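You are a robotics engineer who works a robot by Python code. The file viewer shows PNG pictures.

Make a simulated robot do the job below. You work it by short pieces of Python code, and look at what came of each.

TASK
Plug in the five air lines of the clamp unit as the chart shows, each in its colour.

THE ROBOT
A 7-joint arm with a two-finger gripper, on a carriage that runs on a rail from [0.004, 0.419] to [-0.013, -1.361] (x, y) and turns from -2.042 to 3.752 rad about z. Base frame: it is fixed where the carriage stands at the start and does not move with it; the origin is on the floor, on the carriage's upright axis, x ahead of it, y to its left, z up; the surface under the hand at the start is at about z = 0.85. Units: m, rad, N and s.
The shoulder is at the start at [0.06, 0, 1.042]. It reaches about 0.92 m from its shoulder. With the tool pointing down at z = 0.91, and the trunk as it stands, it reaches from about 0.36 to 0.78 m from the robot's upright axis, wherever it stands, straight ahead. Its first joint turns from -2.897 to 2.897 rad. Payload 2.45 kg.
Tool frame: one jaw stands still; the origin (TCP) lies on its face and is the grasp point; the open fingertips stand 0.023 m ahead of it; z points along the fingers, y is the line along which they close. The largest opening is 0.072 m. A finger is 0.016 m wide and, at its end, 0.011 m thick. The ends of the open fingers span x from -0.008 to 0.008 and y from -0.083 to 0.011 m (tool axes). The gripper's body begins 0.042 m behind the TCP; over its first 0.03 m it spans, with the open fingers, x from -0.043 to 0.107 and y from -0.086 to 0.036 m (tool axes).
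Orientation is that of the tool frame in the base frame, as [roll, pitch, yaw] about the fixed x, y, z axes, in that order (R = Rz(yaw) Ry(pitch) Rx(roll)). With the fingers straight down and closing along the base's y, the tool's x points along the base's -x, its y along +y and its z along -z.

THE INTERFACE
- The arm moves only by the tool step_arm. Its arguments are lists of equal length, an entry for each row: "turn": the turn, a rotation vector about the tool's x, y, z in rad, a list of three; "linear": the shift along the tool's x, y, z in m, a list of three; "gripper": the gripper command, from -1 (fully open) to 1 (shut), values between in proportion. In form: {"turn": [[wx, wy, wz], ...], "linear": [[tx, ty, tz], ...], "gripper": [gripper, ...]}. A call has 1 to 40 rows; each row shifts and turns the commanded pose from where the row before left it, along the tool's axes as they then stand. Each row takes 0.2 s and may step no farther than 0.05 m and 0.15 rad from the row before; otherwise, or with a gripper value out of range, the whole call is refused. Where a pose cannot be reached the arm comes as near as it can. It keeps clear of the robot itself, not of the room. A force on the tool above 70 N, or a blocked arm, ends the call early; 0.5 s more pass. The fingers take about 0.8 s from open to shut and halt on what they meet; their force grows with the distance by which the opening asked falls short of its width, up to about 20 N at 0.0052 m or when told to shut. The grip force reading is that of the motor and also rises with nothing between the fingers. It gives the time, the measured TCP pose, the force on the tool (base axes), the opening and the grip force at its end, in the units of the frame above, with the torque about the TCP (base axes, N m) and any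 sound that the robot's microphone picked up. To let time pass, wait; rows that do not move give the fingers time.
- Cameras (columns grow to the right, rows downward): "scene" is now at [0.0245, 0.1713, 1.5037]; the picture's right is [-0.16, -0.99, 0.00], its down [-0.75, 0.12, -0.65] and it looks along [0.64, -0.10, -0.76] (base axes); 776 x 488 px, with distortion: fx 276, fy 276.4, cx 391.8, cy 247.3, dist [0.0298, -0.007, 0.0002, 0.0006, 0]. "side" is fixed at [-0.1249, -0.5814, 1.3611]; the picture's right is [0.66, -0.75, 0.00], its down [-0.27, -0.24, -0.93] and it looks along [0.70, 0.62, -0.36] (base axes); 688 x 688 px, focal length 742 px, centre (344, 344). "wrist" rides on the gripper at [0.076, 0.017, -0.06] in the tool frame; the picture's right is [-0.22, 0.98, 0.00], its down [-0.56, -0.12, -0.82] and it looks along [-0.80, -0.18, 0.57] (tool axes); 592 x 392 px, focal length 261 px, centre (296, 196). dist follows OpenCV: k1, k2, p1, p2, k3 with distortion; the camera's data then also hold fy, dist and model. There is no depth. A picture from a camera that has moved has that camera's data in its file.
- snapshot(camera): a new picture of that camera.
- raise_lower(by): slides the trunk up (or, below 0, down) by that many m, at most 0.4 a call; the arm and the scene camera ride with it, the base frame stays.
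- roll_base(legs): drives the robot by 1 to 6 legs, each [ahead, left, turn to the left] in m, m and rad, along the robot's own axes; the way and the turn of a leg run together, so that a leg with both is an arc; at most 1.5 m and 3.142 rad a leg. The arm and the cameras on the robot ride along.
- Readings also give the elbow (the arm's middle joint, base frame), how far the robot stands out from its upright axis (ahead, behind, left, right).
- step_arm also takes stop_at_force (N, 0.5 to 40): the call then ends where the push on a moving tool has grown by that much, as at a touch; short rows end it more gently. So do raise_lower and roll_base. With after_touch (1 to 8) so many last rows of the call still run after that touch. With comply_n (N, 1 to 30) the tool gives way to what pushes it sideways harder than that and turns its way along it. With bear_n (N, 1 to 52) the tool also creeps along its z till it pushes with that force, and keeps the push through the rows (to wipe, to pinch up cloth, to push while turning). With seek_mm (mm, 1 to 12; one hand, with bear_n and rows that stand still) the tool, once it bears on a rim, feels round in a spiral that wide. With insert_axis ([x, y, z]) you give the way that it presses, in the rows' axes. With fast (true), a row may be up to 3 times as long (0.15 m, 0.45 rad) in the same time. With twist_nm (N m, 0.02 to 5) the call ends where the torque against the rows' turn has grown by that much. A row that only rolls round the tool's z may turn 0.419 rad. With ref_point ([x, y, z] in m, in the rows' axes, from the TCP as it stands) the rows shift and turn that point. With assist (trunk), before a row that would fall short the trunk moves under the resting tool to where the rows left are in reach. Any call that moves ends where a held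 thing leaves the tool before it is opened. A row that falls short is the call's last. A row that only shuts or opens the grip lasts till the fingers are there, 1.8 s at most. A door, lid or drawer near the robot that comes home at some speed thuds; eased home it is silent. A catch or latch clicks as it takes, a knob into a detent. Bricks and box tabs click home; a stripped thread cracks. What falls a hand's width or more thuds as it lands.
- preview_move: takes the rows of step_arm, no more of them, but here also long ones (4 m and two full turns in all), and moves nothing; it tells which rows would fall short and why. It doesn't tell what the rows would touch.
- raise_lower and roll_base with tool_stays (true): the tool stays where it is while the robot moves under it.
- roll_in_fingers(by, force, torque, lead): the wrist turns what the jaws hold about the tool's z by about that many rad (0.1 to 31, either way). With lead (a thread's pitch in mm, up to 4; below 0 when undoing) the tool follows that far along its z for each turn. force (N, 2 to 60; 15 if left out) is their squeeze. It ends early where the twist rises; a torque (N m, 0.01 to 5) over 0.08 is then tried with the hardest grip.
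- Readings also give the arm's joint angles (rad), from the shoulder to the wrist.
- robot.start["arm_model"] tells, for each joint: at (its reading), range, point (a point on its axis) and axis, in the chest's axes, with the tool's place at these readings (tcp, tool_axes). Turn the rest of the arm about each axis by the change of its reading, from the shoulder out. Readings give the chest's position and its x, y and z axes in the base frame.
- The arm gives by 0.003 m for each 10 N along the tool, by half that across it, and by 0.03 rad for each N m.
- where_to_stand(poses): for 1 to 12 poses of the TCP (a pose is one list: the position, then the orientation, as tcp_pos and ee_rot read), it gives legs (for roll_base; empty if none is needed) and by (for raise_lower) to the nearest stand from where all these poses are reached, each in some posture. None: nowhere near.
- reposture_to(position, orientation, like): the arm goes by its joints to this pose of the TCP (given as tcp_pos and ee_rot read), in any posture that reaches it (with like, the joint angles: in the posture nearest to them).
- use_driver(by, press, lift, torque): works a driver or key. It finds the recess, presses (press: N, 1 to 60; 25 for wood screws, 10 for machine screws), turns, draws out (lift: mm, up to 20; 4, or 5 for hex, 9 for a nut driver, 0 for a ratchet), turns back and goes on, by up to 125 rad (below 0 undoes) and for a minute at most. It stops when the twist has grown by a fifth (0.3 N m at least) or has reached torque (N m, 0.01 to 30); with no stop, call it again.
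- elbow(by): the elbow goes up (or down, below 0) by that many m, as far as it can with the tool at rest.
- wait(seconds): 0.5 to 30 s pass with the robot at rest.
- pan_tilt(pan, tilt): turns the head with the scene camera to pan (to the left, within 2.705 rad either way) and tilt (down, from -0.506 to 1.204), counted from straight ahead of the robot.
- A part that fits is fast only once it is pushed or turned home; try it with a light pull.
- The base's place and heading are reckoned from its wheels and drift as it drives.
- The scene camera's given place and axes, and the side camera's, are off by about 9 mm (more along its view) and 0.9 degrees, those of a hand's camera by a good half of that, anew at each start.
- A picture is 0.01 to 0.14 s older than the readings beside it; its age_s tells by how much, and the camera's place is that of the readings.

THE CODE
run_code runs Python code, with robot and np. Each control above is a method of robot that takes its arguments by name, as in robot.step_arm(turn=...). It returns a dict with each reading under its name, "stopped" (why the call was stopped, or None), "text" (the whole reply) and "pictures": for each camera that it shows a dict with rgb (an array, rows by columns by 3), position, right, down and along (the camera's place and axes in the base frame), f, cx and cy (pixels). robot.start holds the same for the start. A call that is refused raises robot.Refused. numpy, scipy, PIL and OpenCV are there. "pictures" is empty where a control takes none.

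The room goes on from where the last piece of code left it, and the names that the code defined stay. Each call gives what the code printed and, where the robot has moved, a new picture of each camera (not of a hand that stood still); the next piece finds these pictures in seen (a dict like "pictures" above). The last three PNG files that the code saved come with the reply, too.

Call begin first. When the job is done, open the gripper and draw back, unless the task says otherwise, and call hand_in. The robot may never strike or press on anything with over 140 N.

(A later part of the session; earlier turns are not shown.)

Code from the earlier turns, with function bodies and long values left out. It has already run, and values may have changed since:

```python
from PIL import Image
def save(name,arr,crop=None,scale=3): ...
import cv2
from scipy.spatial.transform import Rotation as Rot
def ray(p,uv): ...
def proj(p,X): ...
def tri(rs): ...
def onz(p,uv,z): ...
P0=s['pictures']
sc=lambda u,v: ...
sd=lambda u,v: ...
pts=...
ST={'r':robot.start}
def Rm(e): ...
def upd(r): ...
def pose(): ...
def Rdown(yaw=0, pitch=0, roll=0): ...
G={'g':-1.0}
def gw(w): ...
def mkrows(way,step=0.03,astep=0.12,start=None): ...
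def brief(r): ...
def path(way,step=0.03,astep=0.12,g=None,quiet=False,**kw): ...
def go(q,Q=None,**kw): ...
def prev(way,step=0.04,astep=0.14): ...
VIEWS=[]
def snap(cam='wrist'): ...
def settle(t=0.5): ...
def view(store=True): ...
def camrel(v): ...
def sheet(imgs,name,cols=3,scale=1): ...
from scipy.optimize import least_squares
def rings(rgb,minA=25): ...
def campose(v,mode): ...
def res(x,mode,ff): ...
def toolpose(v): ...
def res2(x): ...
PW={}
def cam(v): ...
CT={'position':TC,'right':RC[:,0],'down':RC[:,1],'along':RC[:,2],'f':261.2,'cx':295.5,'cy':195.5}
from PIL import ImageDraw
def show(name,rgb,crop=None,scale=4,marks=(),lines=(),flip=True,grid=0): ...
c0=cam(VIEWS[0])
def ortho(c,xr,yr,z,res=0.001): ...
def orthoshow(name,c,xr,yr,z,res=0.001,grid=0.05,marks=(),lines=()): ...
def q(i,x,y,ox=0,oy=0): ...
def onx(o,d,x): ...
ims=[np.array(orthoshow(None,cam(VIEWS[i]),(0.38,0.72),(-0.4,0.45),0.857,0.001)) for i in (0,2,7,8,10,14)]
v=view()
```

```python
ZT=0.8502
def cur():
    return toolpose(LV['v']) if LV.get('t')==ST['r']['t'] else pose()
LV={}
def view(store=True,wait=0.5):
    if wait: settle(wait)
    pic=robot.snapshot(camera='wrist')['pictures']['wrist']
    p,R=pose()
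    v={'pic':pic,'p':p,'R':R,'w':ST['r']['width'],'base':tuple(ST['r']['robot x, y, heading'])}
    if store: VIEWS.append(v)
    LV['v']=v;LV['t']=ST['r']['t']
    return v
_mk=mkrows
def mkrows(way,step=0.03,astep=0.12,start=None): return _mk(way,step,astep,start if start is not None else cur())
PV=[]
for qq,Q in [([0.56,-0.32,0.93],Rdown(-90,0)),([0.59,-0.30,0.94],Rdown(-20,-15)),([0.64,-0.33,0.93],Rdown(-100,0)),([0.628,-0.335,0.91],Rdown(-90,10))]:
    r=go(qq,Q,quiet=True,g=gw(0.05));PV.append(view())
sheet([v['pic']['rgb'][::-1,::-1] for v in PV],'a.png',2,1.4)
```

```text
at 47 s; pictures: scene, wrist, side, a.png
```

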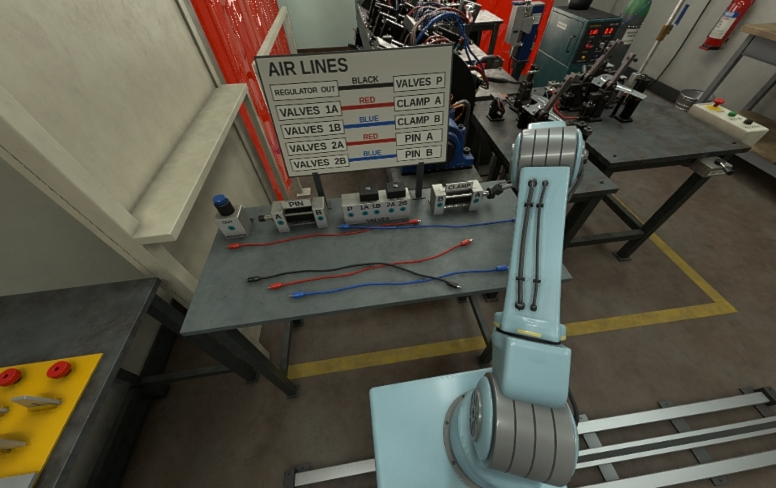

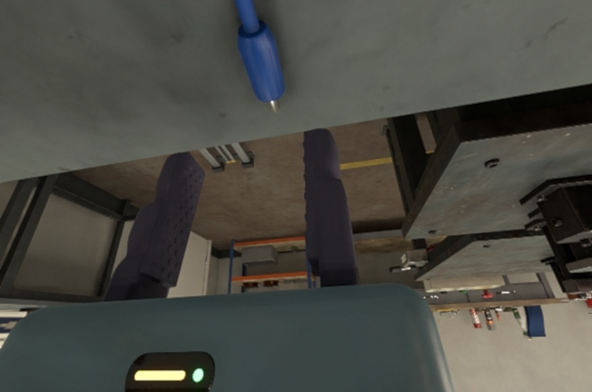

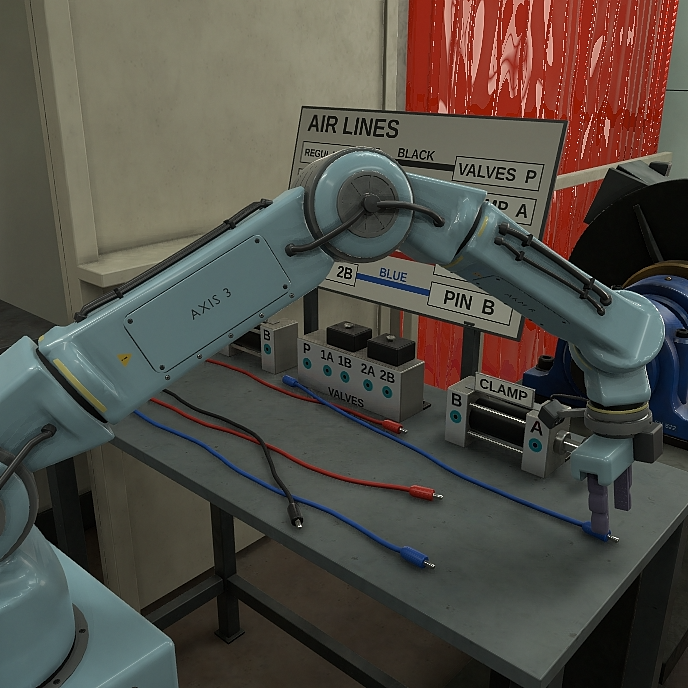

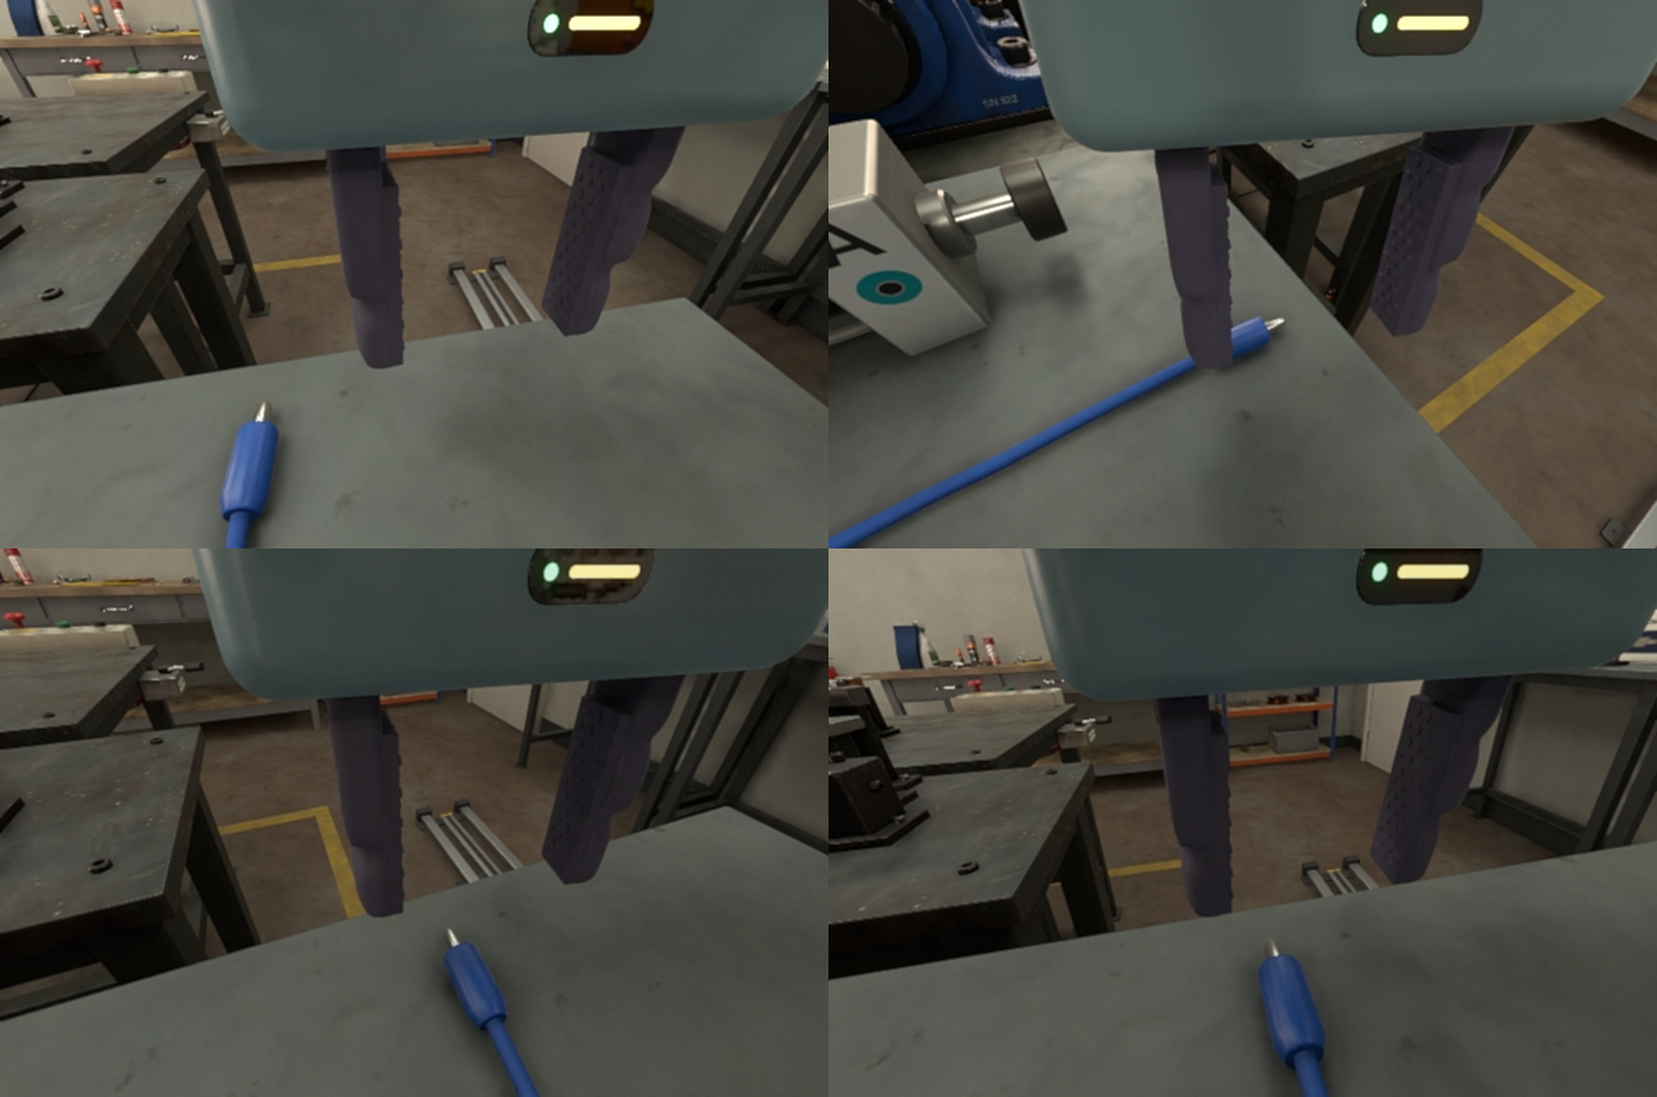

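```python
show('b.png',seen['side']['rgb'],(520,360,688,560),6,flip=False,grid=20)
PG=dict(R=0.008,Lc=0.024,Lt=0.006,Rr=0.0058,Rh=0.003,Lp=0.012,Rp=0.003)
TH=np.linspace(0,2*np.pi,32,endpoint=False)
def axis(yaw,pit): return np.array([np.cos(yaw)*np.cos(pit),np.sin(yaw)*np.cos(pit),np.sin(pit)])
def circ(c,a,r):
    u=np.cross(a,[0.1,0.2,1.]);u/=np.linalg.norm(u);w=np.cross(a,u)
    return c+r*(np.outer(np.cos(TH),u)+np.outer(np.sin(TH),w))
def hulls(c,F,a,g=None,pin=False):
    g=g or PG
    body=np.vstack([circ(F,a,g['R']-0.0008),circ(F-a*0.0008,a,g['R']),circ(F-a*g['Lc'],a,g['R']),circ(F-a*(g['Lc']+g['Lt']),a,g['Rr'])])
    L=g['Lc']+g['Lt']
    hose=np.vstack([circ(F-a*L,a,g['Rh']),circ(F-a*(L+0.022),a,g['Rh'])])
    parts=[body,hose]
    if pin: parts.append(np.vstack([circ(F,a,g['Rp']),circ(F+a*(g['Lp']-0.003),a,g['Rp']),circ(F+a*g['Lp'],a,g['Rp']*0.5)]))
    return [cv2.convexHull(proj(c,b).astype(np.float32))[:,0].astype(float) for b in parts]
def sdist(H,P):
    E=np.roll(H,-1,0)-H;n=np.stack([E[:,1],-E[:,0]],1);n/=np.linalg.norm(n,axis=1)[:,None]+1e-12
    if ((H.mean(0)-H)*n).sum(1).mean()>0: n=-n
    return (P@n.T-(H*n).sum(1)).max(1)
def like(rgb,col):
    a=rgb.astype(float);r,g,b=a[...,0],a[...,1],a[...,2]
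    if col=='b': return np.clip(((b-(r+g)/2)/(b+25)-0.10)/0.25,0,1)*np.clip((b-g-4)/10,0,1)
    if col=='r': return np.clip(((r-(b+g)/2)/(r+25)-0.13)/0.28,0,1)
def fingermask(w):
    # picture region covered by the two fingers
    m=np.zeros((392,592),np.uint8)
    cv2.fillPoly(m,[np.array([(303,131),(320,127),(330,129),(337,142),(341,162),(341,178),(345,186),(359,290),(318,290),(305,255),(303,180)],np.int32)],1)
    B=np.array([[x,y,z] for x in(-.008,.008) for y,z in((-w,.023),(-w-.011,.023),(-w,-.042),(-w-.018,-.042),(-w-.014,.008))])
    cv2.fillConvexPoly(m,cv2.convexHull(proj(CT,B).astype(np.int32)),1)
    m[285:]=1
    return cv2.dilate(m,np.ones((3,3),np.uint8))>0
def prep(c,F,a,col,w,pad=12):
    H=hulls(c,F,a)[0]
    Y,X=np.mgrid[0:392,0:592];P=np.stack([X.ravel(),Y.ravel()],1).astype(float)
    x0,y0=H.min(0)-pad;x1,y1=H.max(0)+pad
    k=(P[:,0]>x0)&(P[:,0]<x1)&(P[:,1]>y0)&(P[:,1]<y1)&~fingermask(w).ravel()
    P=P[k];k2=sdist(H,P)<pad
    return P[k2],like(c['rgb'],col).ravel()[k][k2]
def silres(c,F,a,P,L,g=None,soft=1.5):
    Hs=hulls(c,F,a,g);d=np.minimum(sdist(Hs[0],P),sdist(Hs[1],P))
    return np.clip(0.5-d/soft,0,1)-L
def overlay(c,F,a,name=None,scale=6,half=55,marks=(),ctr=None):
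    u,v=ctr if ctr is not None else proj(c,F-a*0.012)[0]
    Hs=hulls(c,F,a,pin=True)
    return np.array(show(name,c['rgb'],(int(u)-half,int(v)-half,int(u)+half,int(v)+half),scale,lines=[list(H)+[H[0]] for H in Hs],marks=marks))
F=np.array([0.615,-0.333,0.858]);ya=-np.pi/2;pi_=0
cs=[cam(v) for v in PV]
x=np.array([*F,ya,0,0.008,0.024,0.006,0.0058])
for soft in (8,4,1.5,1.5):
    D=[prep(c,x[:3],axis(x[3],x[4]),'b',v['w'],pad=max(6,soft*2.5)) for c,v in zip(cs,PV)]
    def f(x):
        g=dict(PG,R=x[5],Lc=x[6],Lt=x[7],Rr=x[8])
        return np.concatenate([silres(c,x[:3],axis(x[3],x[4]),*d,g,soft) for c,d in zip(cs,D)])
    so=least_squares(f,x,x_scale=[1e-3]*3+[.03,.03]+[1e-3]*4,diff_step=None,max_nfev=30);x=so.x;print(x,so.cost)
sheet([overlay(c,x[:3],axis(x[3],x[4])) for c in cs],'a.png',2)
XB=x.copy()
```

```text
[ 0.6144 -0.3343  0.8561 -1.595   0.0171  0.0073  0.0248  0.0041  0.0056] 229.57674887347028
[ 0.6143 -0.3347  0.8561 -1.5937  0.0168  0.0072  0.0254  0.0042  0.0054] 165.53961531833897
[ 0.6142 -0.3345  0.8562 -1.5962  0.0211  0.0074  0.0254  0.004   0.0053] 172.05461137296706
[ 0.6142 -0.3345  0.8562 -1.5962  0.0211  0.0074  0.0254  0.004   0.0053] 174.6305309140573
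at 47 s; pictures: b.png, a.png
```

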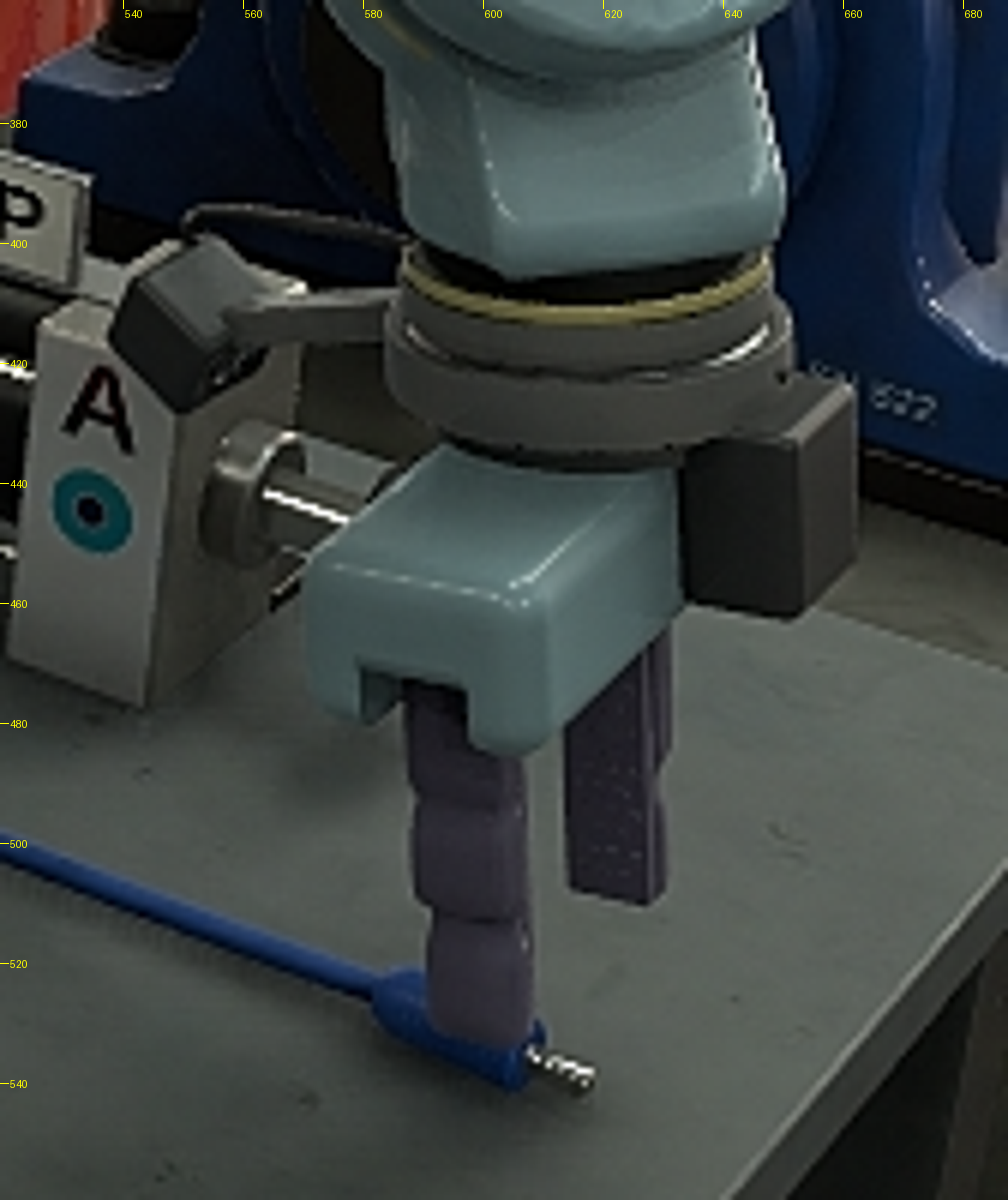

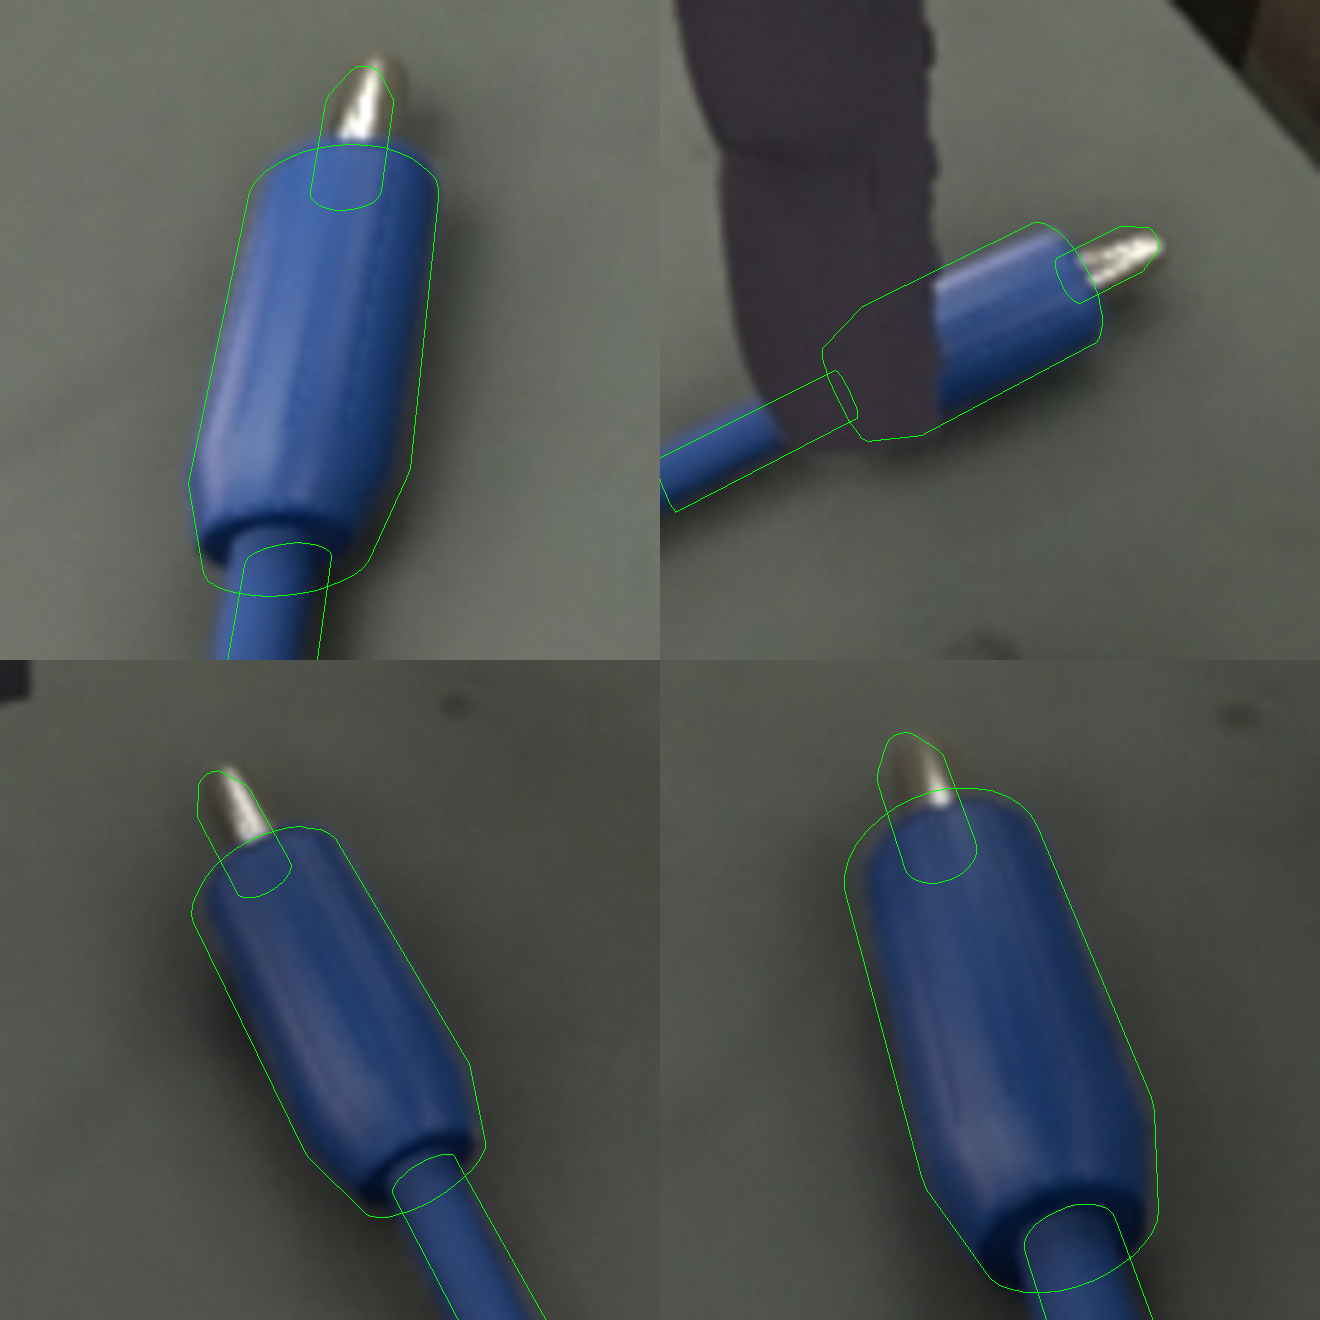

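```python
PG.update(R=0.0072,Lc=0.0245,Lt=0.005,Rr=0.0053,Rp=0.0027)
RP=0.007;PIT=16;BACK=0.019
def fitplug(vs,F,yaw,col,z=None,name='a.png',softs=(10,5,1.5)):
    cs=[cam(v) for v in vs];z=ZT+RP-0.0005 if z is None else z
    x=np.array([F[0],F[1],np.radians(yaw)])
    for soft in softs:
        D=[prep(c,np.array([x[0],x[1],z]),axis(x[2],0),col,v['w'],pad=max(6,soft*2.2)) for c,v in zip(cs,vs)]
        f=lambda x:np.concatenate([silres(c,np.array([x[0],x[1],z]),axis(x[2],0),*d,None,soft) for c,d in zip(cs,D)])
        so=least_squares(f,x,x_scale=[1e-3,1e-3,.03],max_nfev=30);x=so.x
    F=np.array([x[0],x[1],z]);print('plug',F,np.degrees(x[2]),'cost',so.cost)
    if name: sheet([overlay(c,F,axis(x[2],0)) for c in cs],name,len(cs))
    return F,np.degrees(x[2])
def grasppose(F,yaw,gap=0.002,clr=0.0,pit=None,back=None):
    pit=PIT if pit is None else pit;back=BACK if back is None else back
    th=np.radians(pit);R=Rdown(yaw,pit);a=axis(np.radians(yaw),0)
    Gp=np.array([F[0],F[1],ZT+RP])-a*back
    zg=0.023-(RP-0.008*abs(np.sin(th))-clr)/np.cos(th)
    return Gp-R@np.array([0,-RP-gap,zg]),R
def grip(g,n=1):
    G['g']=g
    r=upd(robot.step_arm(turn=[[0,0,0]]*n,linear=[[0,0,0]]*n,gripper=[g]*n));brief(r);return r
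Fb,yb=fitplug(PV,XB[:3],-91,'b',name=None)
p,R=grasppose(Fb,yb);print(p)
go(p+[0,0,0.02],R,g=gw(0.028));v=view()
Fb,yb=fitplug([v],Fb,yb,'b',name='b.png')
p,R=grasppose(Fb,yb);print(p)
go(p+[0,0,0.004],R,step=0.005,stop_at_force=4);v=view();print(toolpose(v)[0]-p)
show('c.png',v['pic']['rgb'],(200,70,360,210),6,grid=20)
```

```text
plug [ 0.614  -0.3341  0.8567] -92.52376970161505 cost 139.28355525149274
[ 0.624  -0.3105  0.8745]
t 47.9 p [0.6241, -0.3113, 0.894] e [3.137, 0.281, 1.525] F [-0.5, 0.4, -0.3] w 0.0278 ff 0.0 stop: None | joints allow a turn about the tool's z of: [3.142, -4.363]
plug [ 0.6144 -0.3345  0.8567] -93.35202774710453 cost 32.956517509490226
[ 0.6248 -0.3111  0.8745]
t 49.5 p [0.624, -0.3127, 0.8779] e [3.141, 0.281, 1.51] F [-0.7, 0.2, -0.6] w 0.0278 ff 0.1 stop: None | joints allow a turn about the tool's z of: [3.142, -4.363]
[-0.0003 -0.0011  0.0035]
at 50 s; pictures: scene, wrist, side, b.png, c.png
```

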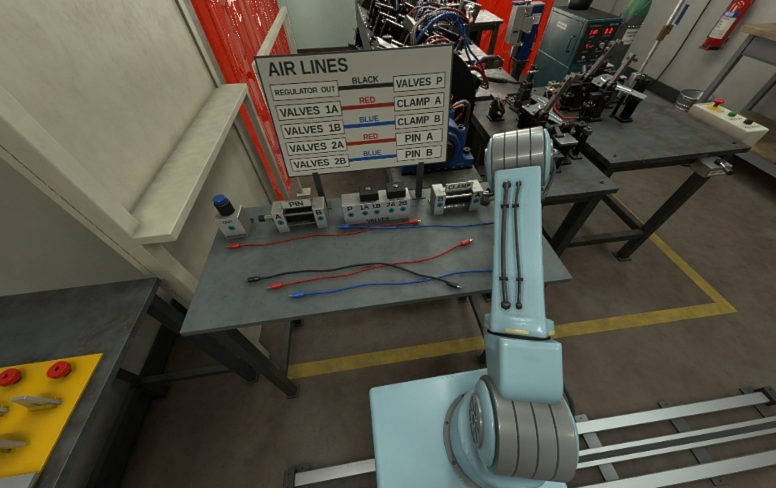

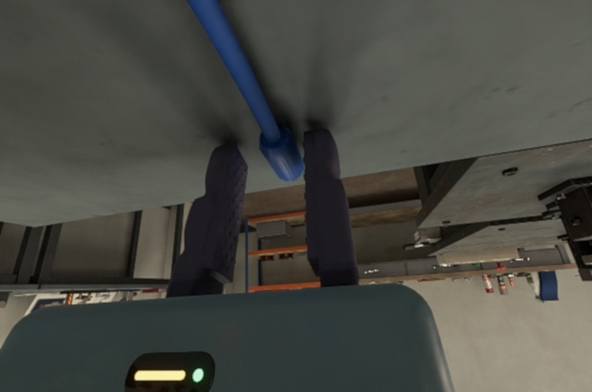

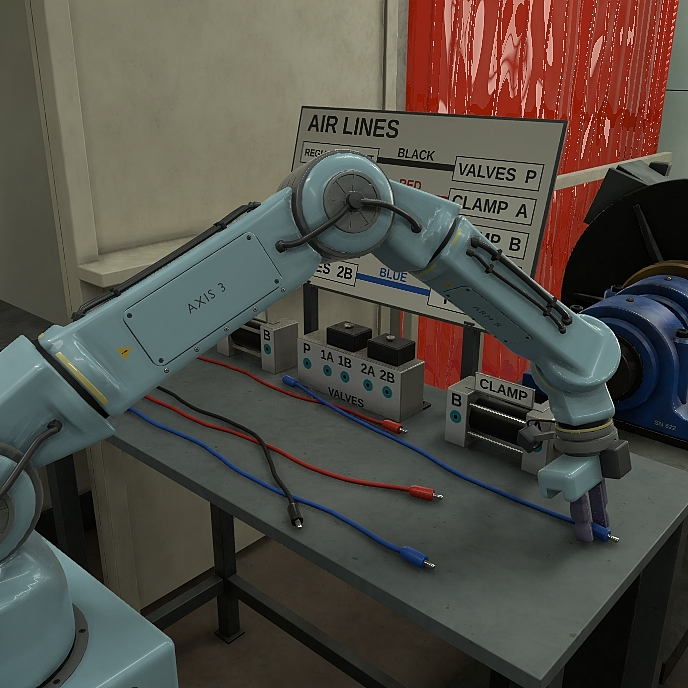

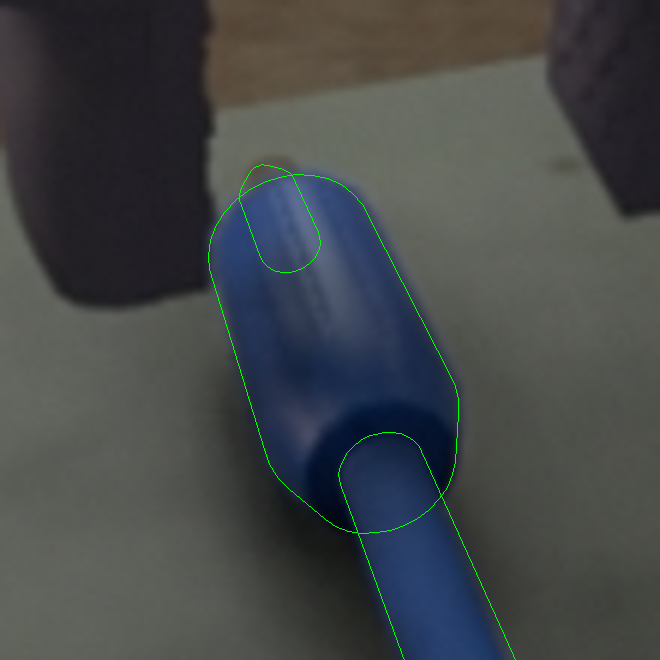

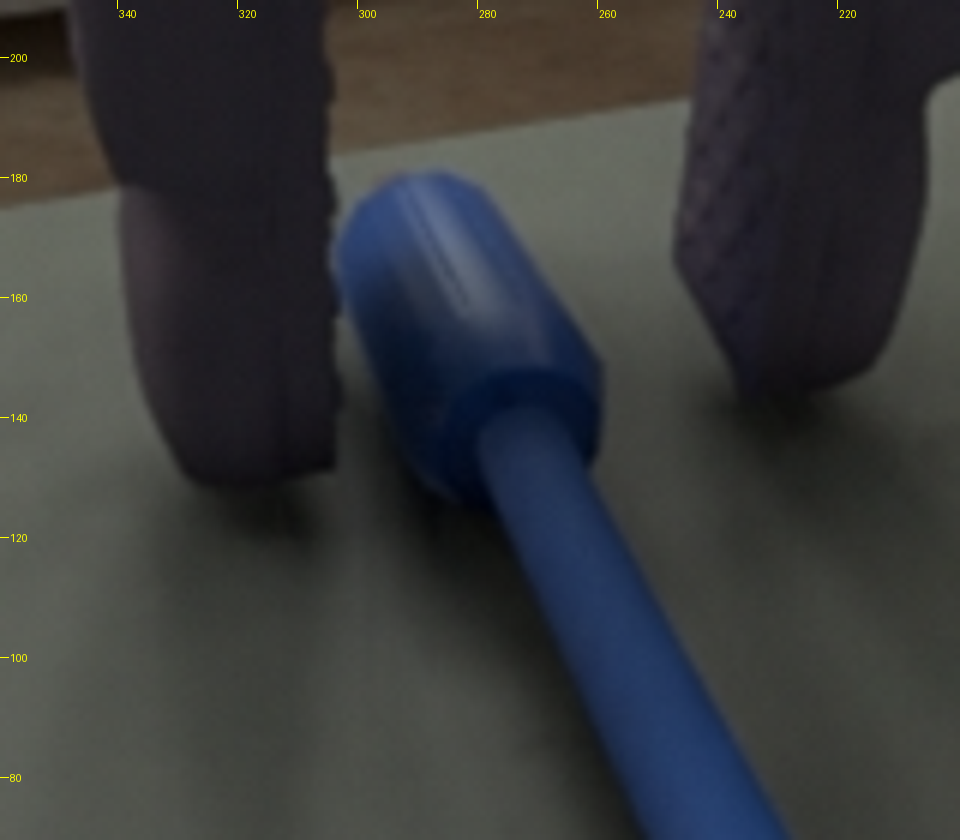

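```python
r=go(p+[0,0,-0.004],R,step=0.0008,stop_at_force=2.0);v=view();print(toolpose(v)[0]-p)
grip(1.0);v1=view();brief(ST['r'])
def inhand(v,col,x0=None,name='a.png',free=(0,1,2,3,4),softs=(5,1.5)):
    # plug front centre and axis in the tool frame
    c=dict(CT,rgb=v['pic']['rgb'])
    def un(x):
        a=np.array([-np.cos(x[3])*np.cos(x[4]),np.sin(x[4]),np.sin(x[3])*np.cos(x[4])]);return x[:3],a
    if x0 is None:
        th=np.radians(PIT);a=np.array([-np.cos(th),0,np.sin(th)])
        x0=np.array([*(np.array([0,-0.007,0.019])+a*BACK),th,0])
    x=np.array(x0,float);free=list(free)
    for soft in softs:
        D=prep(c,*un(x),col,v['w'],pad=max(6,soft*2.2))
        def f(y):
            z=x.copy();z[free]=y
            return np.concatenate([silres(c,*un(z),*D,None,soft),[(z[1]+0.0066)/0.0002,z[4]/0.01]])
        so=least_squares(f,x[free],x_scale=np.array([1e-3]*3+[.03]*2)[free],max_nfev=30);x[free]=so.x
    F,a=un(x);print('in hand F',F,'pitch',np.degrees(x[3]),'yaw',np.degrees(x[4]),'cost',so.cost)
    if name: overlay(c,F,a,name,scale=7,ctr=(285,145))
    return x,F,a
xh,Fh,ah=inhand(v1,'b')
pp,RR=toolpose(v1);print(pp+RR@Fh,RR@ah)
```

```text
t 52.0 p [0.625, -0.3124, 0.8751] e [3.141, 0.281, 1.51] F [0.1, 0.5, 1.0] w 0.0278 ff 0.0 stop: stopped in row 7: the force on the tool changed by as much as was asked; the commanded pose now lies on the row's line, as far along as the tool got | joints allow a turn about the tool's z of: [3.142, -4.363] ; stopped in row 7: the force on the tool changed by as much as was asked; the commanded pose now lies on the row's line, as far along as the tool got
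[ 0.0002 -0.0008  0.0003]
t 53.0 p [0.625, -0.3124, 0.8751] e [3.139, 0.279, 1.51] F [0.4, 0.8, -0.5] w 0.0137 ff 19.9 stop: None | mean force: [-0.28, -0.18, 0.17] ; joints allow a turn about the tool's z of: [3.142, -4.363]
t 53.6 p [0.625, -0.3124, 0.8751] e [3.139, 0.279, 1.51] F [-0.5, 0.6, 0.3] w 0.0137 ff 19.5 stop: None | mean force: [0.29, -0.02, -0.36]
in hand F [-0.0174 -0.0066  0.0245] pitch 16.08548563273252 yaw 0.053042275307993485 cost 62.65983005561908
[ 0.617  -0.3349  0.856 ] [-0.0594 -0.9982 -0.0011]
at 54 s; pictures: scene, wrist, side, a.png
```

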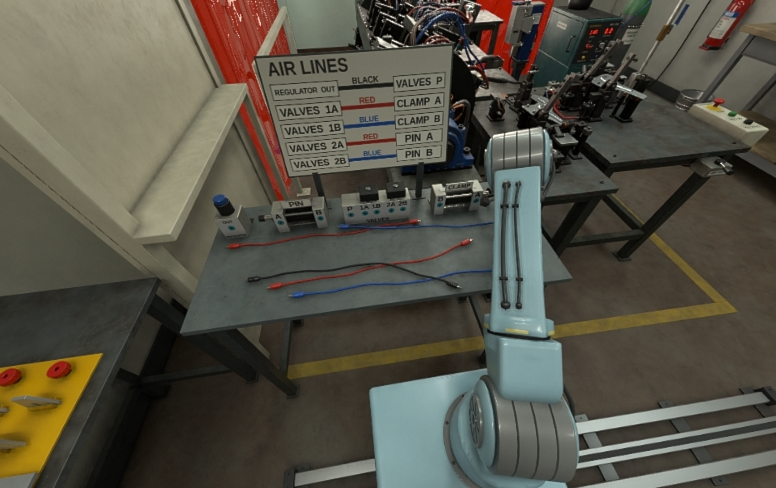

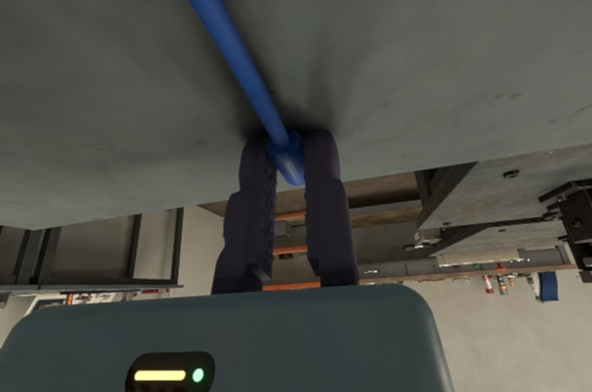

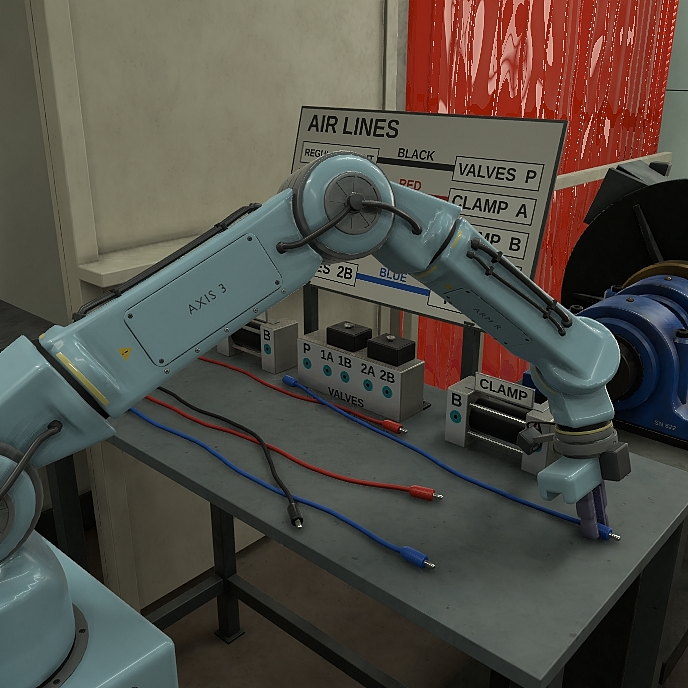

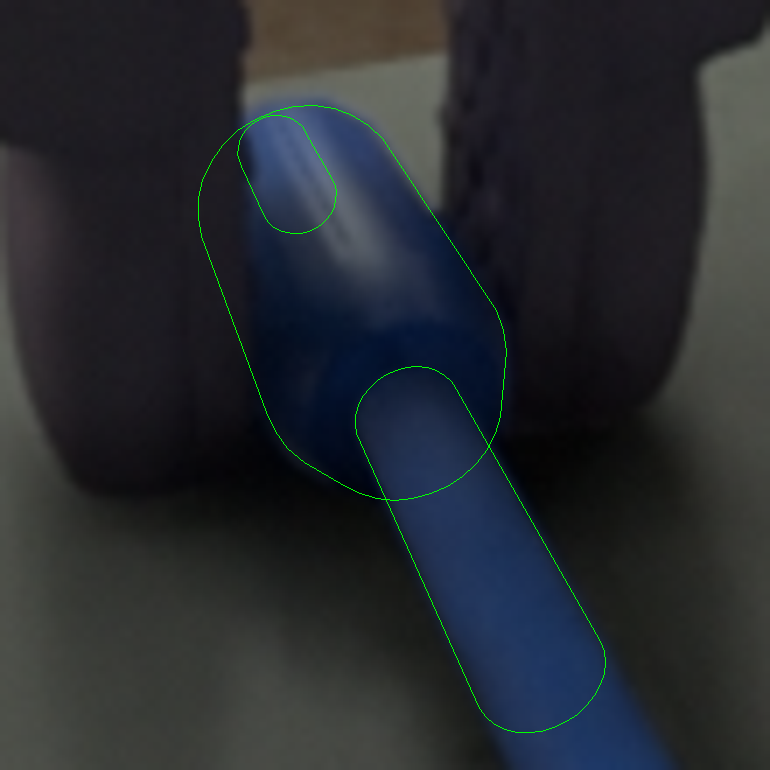

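```python
IH={'b1R':(Fh.copy(),ah.copy(),v1)}
p,R=cur()
go(p+[0,0,0.03],R,step=0.01)
v=view();inhand(v,'b',xh,name=None)
go([0.58,-0.31,1.05],R,step=0.015)
v=view();brief(ST['r']);inhand(v,'b',xh);
```

```text
t 54.8 p [0.6255, -0.3115, 0.9037] e [3.139, 0.279, 1.51] F [0.1, -1.0, 0.2] w 0.0137 ff 19.9 stop: None | joints allow a turn about the tool's z of: [3.491, -4.363]
in hand F [-0.0187 -0.0066  0.0253] pitch 16.04572754409597 yaw -0.052627969786684395 cost 77.39423542259178
t 58.0 p [0.5804, -0.31, 1.0524] e [3.141, 0.281, 1.51] F [0.9, -0.1, -0.5] w 0.0137 ff 19.5 stop: None | joints allow a turn about the tool's z of: [3.84, -4.189]
t 58.5 p [0.5801, -0.3093, 1.0522] e [3.139, 0.281, 1.51] F [0.0, -0.5, 0.2] w 0.0137 ff 19.6 stop: None | mean force: [-0.28, -0.51, -0.63]
in hand F [-0.0189 -0.0066  0.0254] pitch 15.521131737537297 yaw -0.04148169479427824 cost 81.54287959926624
at 58 s; pictures: scene, wrist, side, a.png
```

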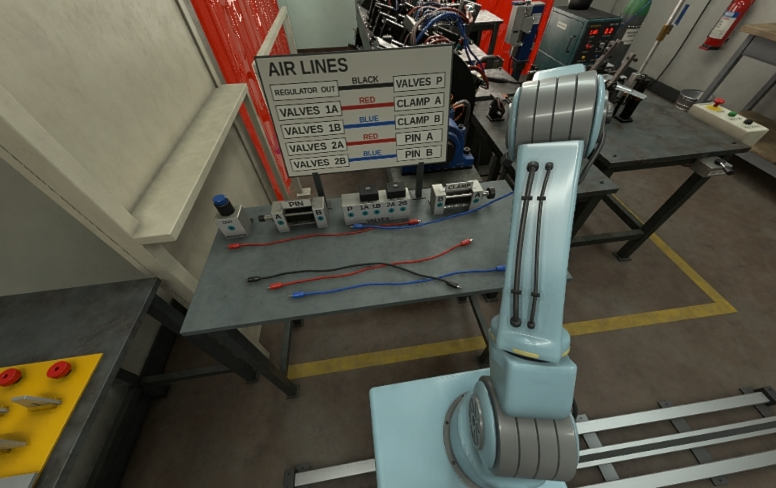

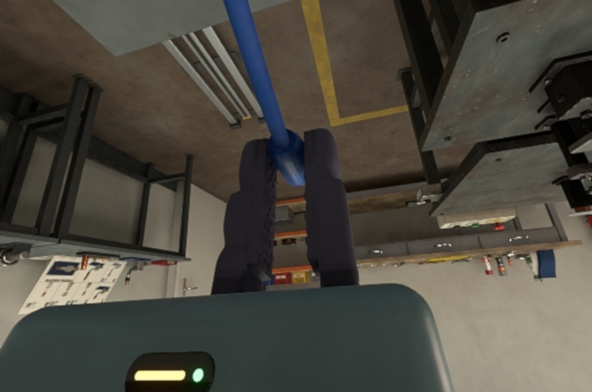

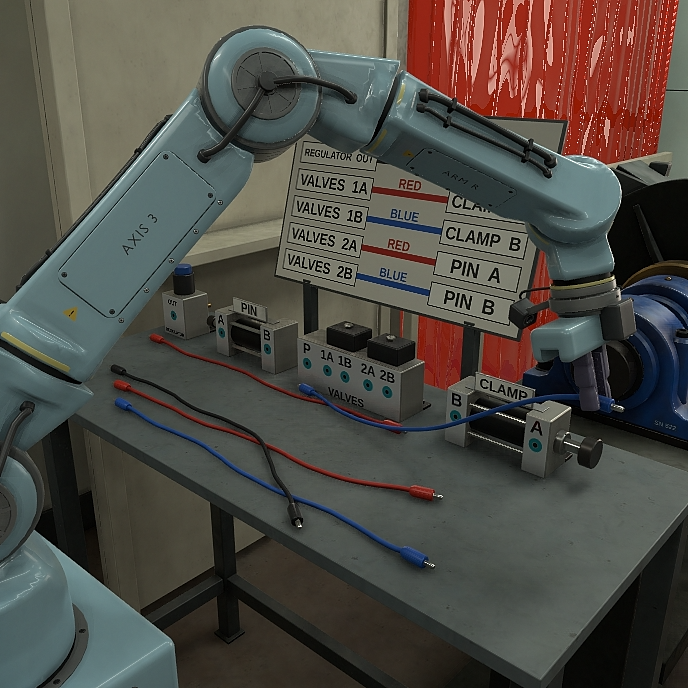

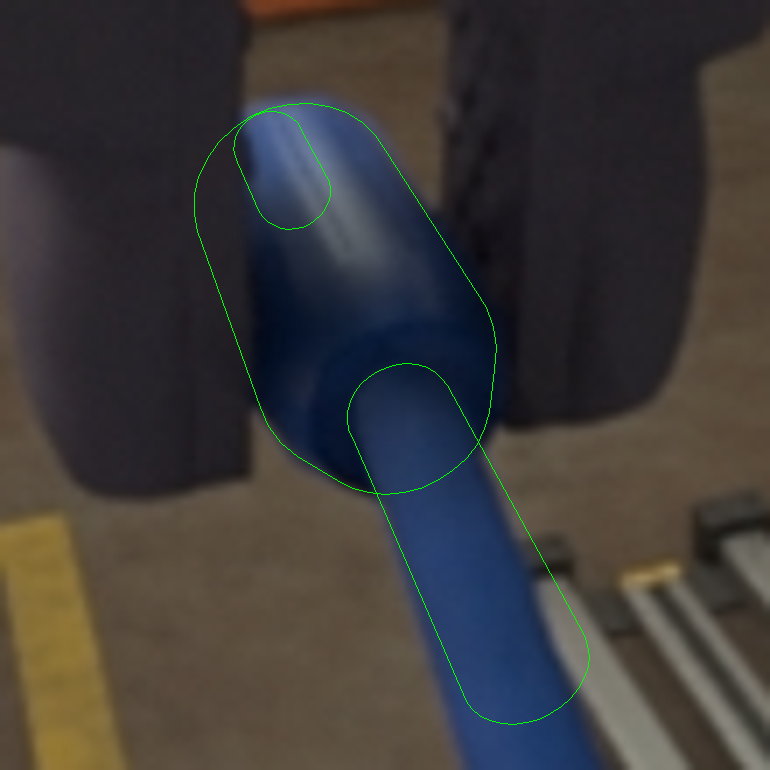

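```python
known={k:PW[k] for k in ['PINB','P','1A','1B','2A','2B','CLB','CLA']}
known.update(b1R=np.array([0.615,-0.3195,0.857]),r2R=np.array([0.5468,-0.1222,0.857]),r1R=np.array([0.6655,0.0145,0.857]),sol1top=np.array([0.725,0.1546,0.9689]),b1L=np.array([0.682,0.247,0.857]))
def adj(p,x):
    Rc=np.stack([p['right'],p['down'],p['along']],1);o=p['position']+Rc@x[:3];Rc=Rc@Rot.from_rotvec(x[3:]).as_matrix()
    return dict(p,position=o,right=Rc[:,0],down=Rc[:,1],along=Rc[:,2],cx=p['cx']-0.5,cy=p['cy']-0.5)
def uvs(k): return np.array(sc(*pts[k][0]))-0.5,np.array(sd(*pts[k][1]))-0.5
others=[k for k in pts if k not in known and k not in('valveTL',)]
def f(x):
    a=adj(P0['scene'],x[:6]);b=adj(P0['side'],x[6:12]);out=[]
    X=dict(known);X.update({k:x[12+3*i:15+3*i] for i,k in enumerate(others)})
    for k in X:
        ua,ub=uvs(k);sg=1.0 if k[0] in 'rbk' else 0.4
        out+=list((proj(a,X[k])[0]-ua)/sg)+list((proj(b,X[k])[0]-ub)/sg)
        if k in others and k[:2] in('r1','r2','b2','kL'): out.append((X[k][2]-0.857)/0.001)
    return np.concatenate([out,x[:3]/0.009,x[3:6]/0.012,x[6:9]/0.009,x[9:12]/0.012])
x0=np.concatenate([np.zeros(12)]+[tri([ray(P0['scene'],sc(*pts[k][0])),ray(P0['side'],sd(*pts[k][1]))])[0] for k in others])
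so=least_squares(f,x0,x_scale=1e-3,loss='soft_l1');XS=so.x[:6];XD=so.x[6:12];print(XS,XD,np.std(so.fun))
for i,k in enumerate(others): print(k,so.x[12+3*i:15+3*i])
PW['PINA']=so.x[12+3*others.index('PINA'):][:3].copy();PW['OUT']=so.x[12+3*others.index('OUT'):][:3].copy()
def scene(): return adj(robot.snapshot(camera='scene')['pictures']['scene'],XS)
def side(): return adj(robot.snapshot(camera='side')['pictures']['side'],XD)
def maps(name='m.png'):
    a=np.array(orthoshow(None,scene(),(0.35,0.78),(-0.4,0.66),0.856,0.0007));b=np.array(orthoshow(None,side(),(0.35,0.78),(-0.4,0.66),0.856,0.0007))
    sheet([a,b],name,1)
go([0.47,-0.28,1.17],Rdown(-100,16),step=0.015)
v=view();brief(ST['r'])
maps()
```

```text
[-0.0068  0.0007 -0.0028  0.0002 -0.0141  0.0094] [ 0.0002 -0.0012  0.0092  0.0035  0.0003 -0.0033] 0.520715637273949
OUT [0.6988 0.5888 0.8934]
PINA [0.6971 0.4411 0.8927]
r1L [0.6543 0.5872 0.857 ]
kL [0.5162 0.5064 0.857 ]
kR [ 0.4061 -0.0393  0.8598]
r2L [0.483  0.4423 0.8569]
b2L [0.4438 0.3789 0.8569]
b2R [ 0.4361 -0.1909  0.8572]
sol2top [0.7205 0.0677 0.9688]
clampsignTR [ 0.7071 -0.181   0.9633]
chartBL [0.7913 0.3944 0.9897]
chartBR [ 0.7867 -0.1122  0.9901]
regtop [0.727  0.5863 0.9864]
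t 61.1 p [0.4703, -0.2806, 1.1707] e [-3.133, 0.28, 1.402] F [0.6, 0.2, -0.2] w 0.0137 ff 20.1 stop: None | joints allow a turn about the tool's z of: [4.189, -4.014]
t 61.7 p [0.4698, -0.2816, 1.1701] e [-3.133, 0.28, 1.402] F [-0.3, -0.4, -0.3] w 0.0137 ff 19.2 stop: None | mean force: [0.13, 0.21, 0.25]
at 62 s; pictures: scene, wrist, side, m.png
```

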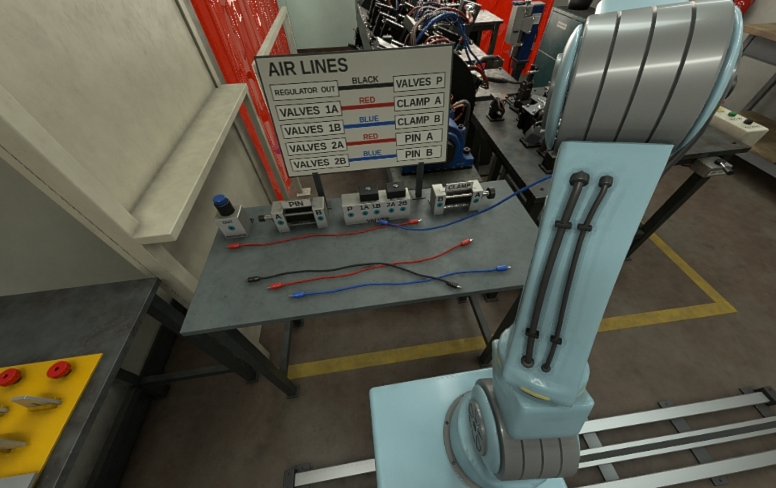

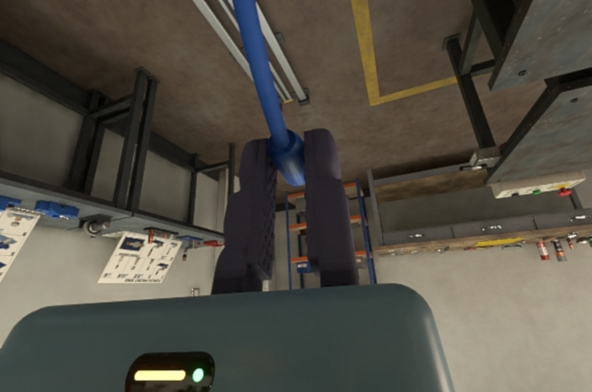

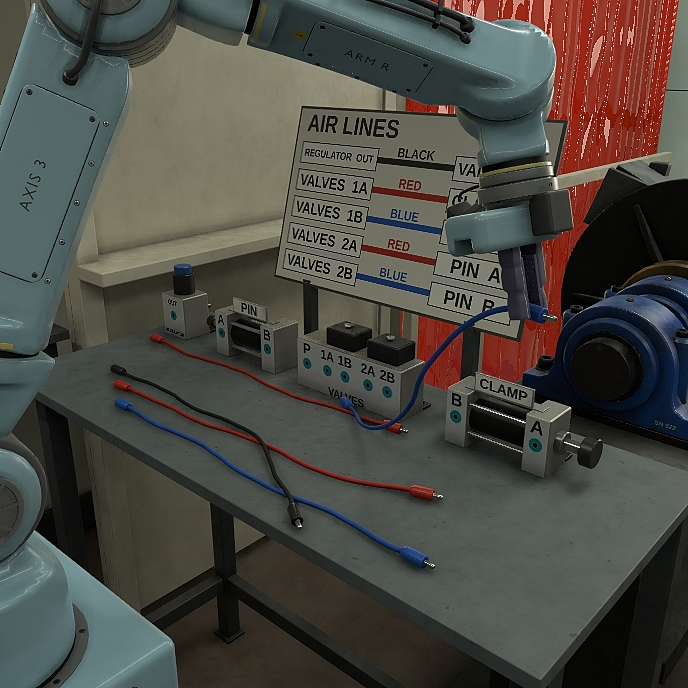

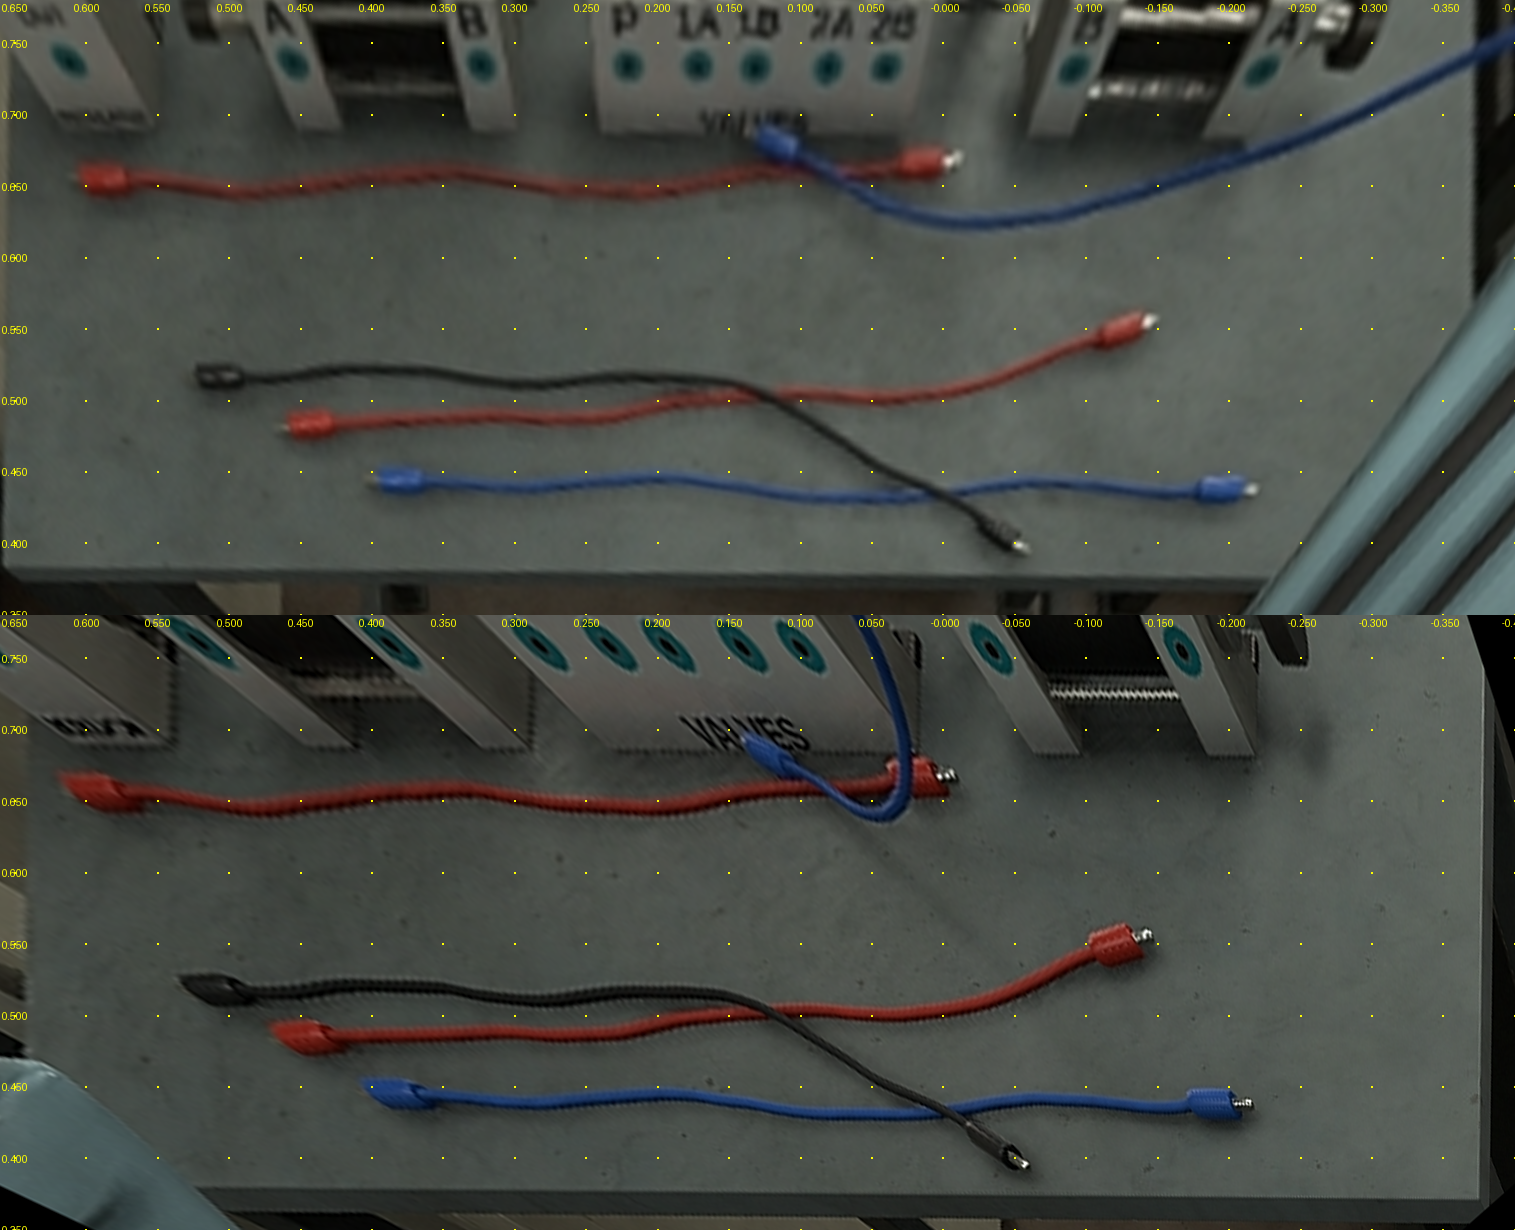

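```python
way=[([0.46,-0.17,1.28],Rdown(-110,25)),([0.44,-0.12,1.33],Rdown(-110,30))]
prev(way)
path(way,step=0.012)
v=view();brief(ST['r'])
maps()
```

```text
every row is in reach
t 66.4 p [0.4398, -0.1202, 1.3304] e [3.134, 0.517, 1.212] F [0.9, 0.0, 0.0] w 0.0137 ff 20.4 stop: None | joints allow a turn about the tool's z of: [1.92, -4.014]
t 67.0 p [0.4398, -0.1204, 1.3302] e [3.134, 0.517, 1.214] F [0.7, 0.7, -0.4] w 0.0137 ff 19.8 stop: None | mean force: [-0.25, -0.24, -0.39]
at 67 s; pictures: scene, wrist, side, m.png
```

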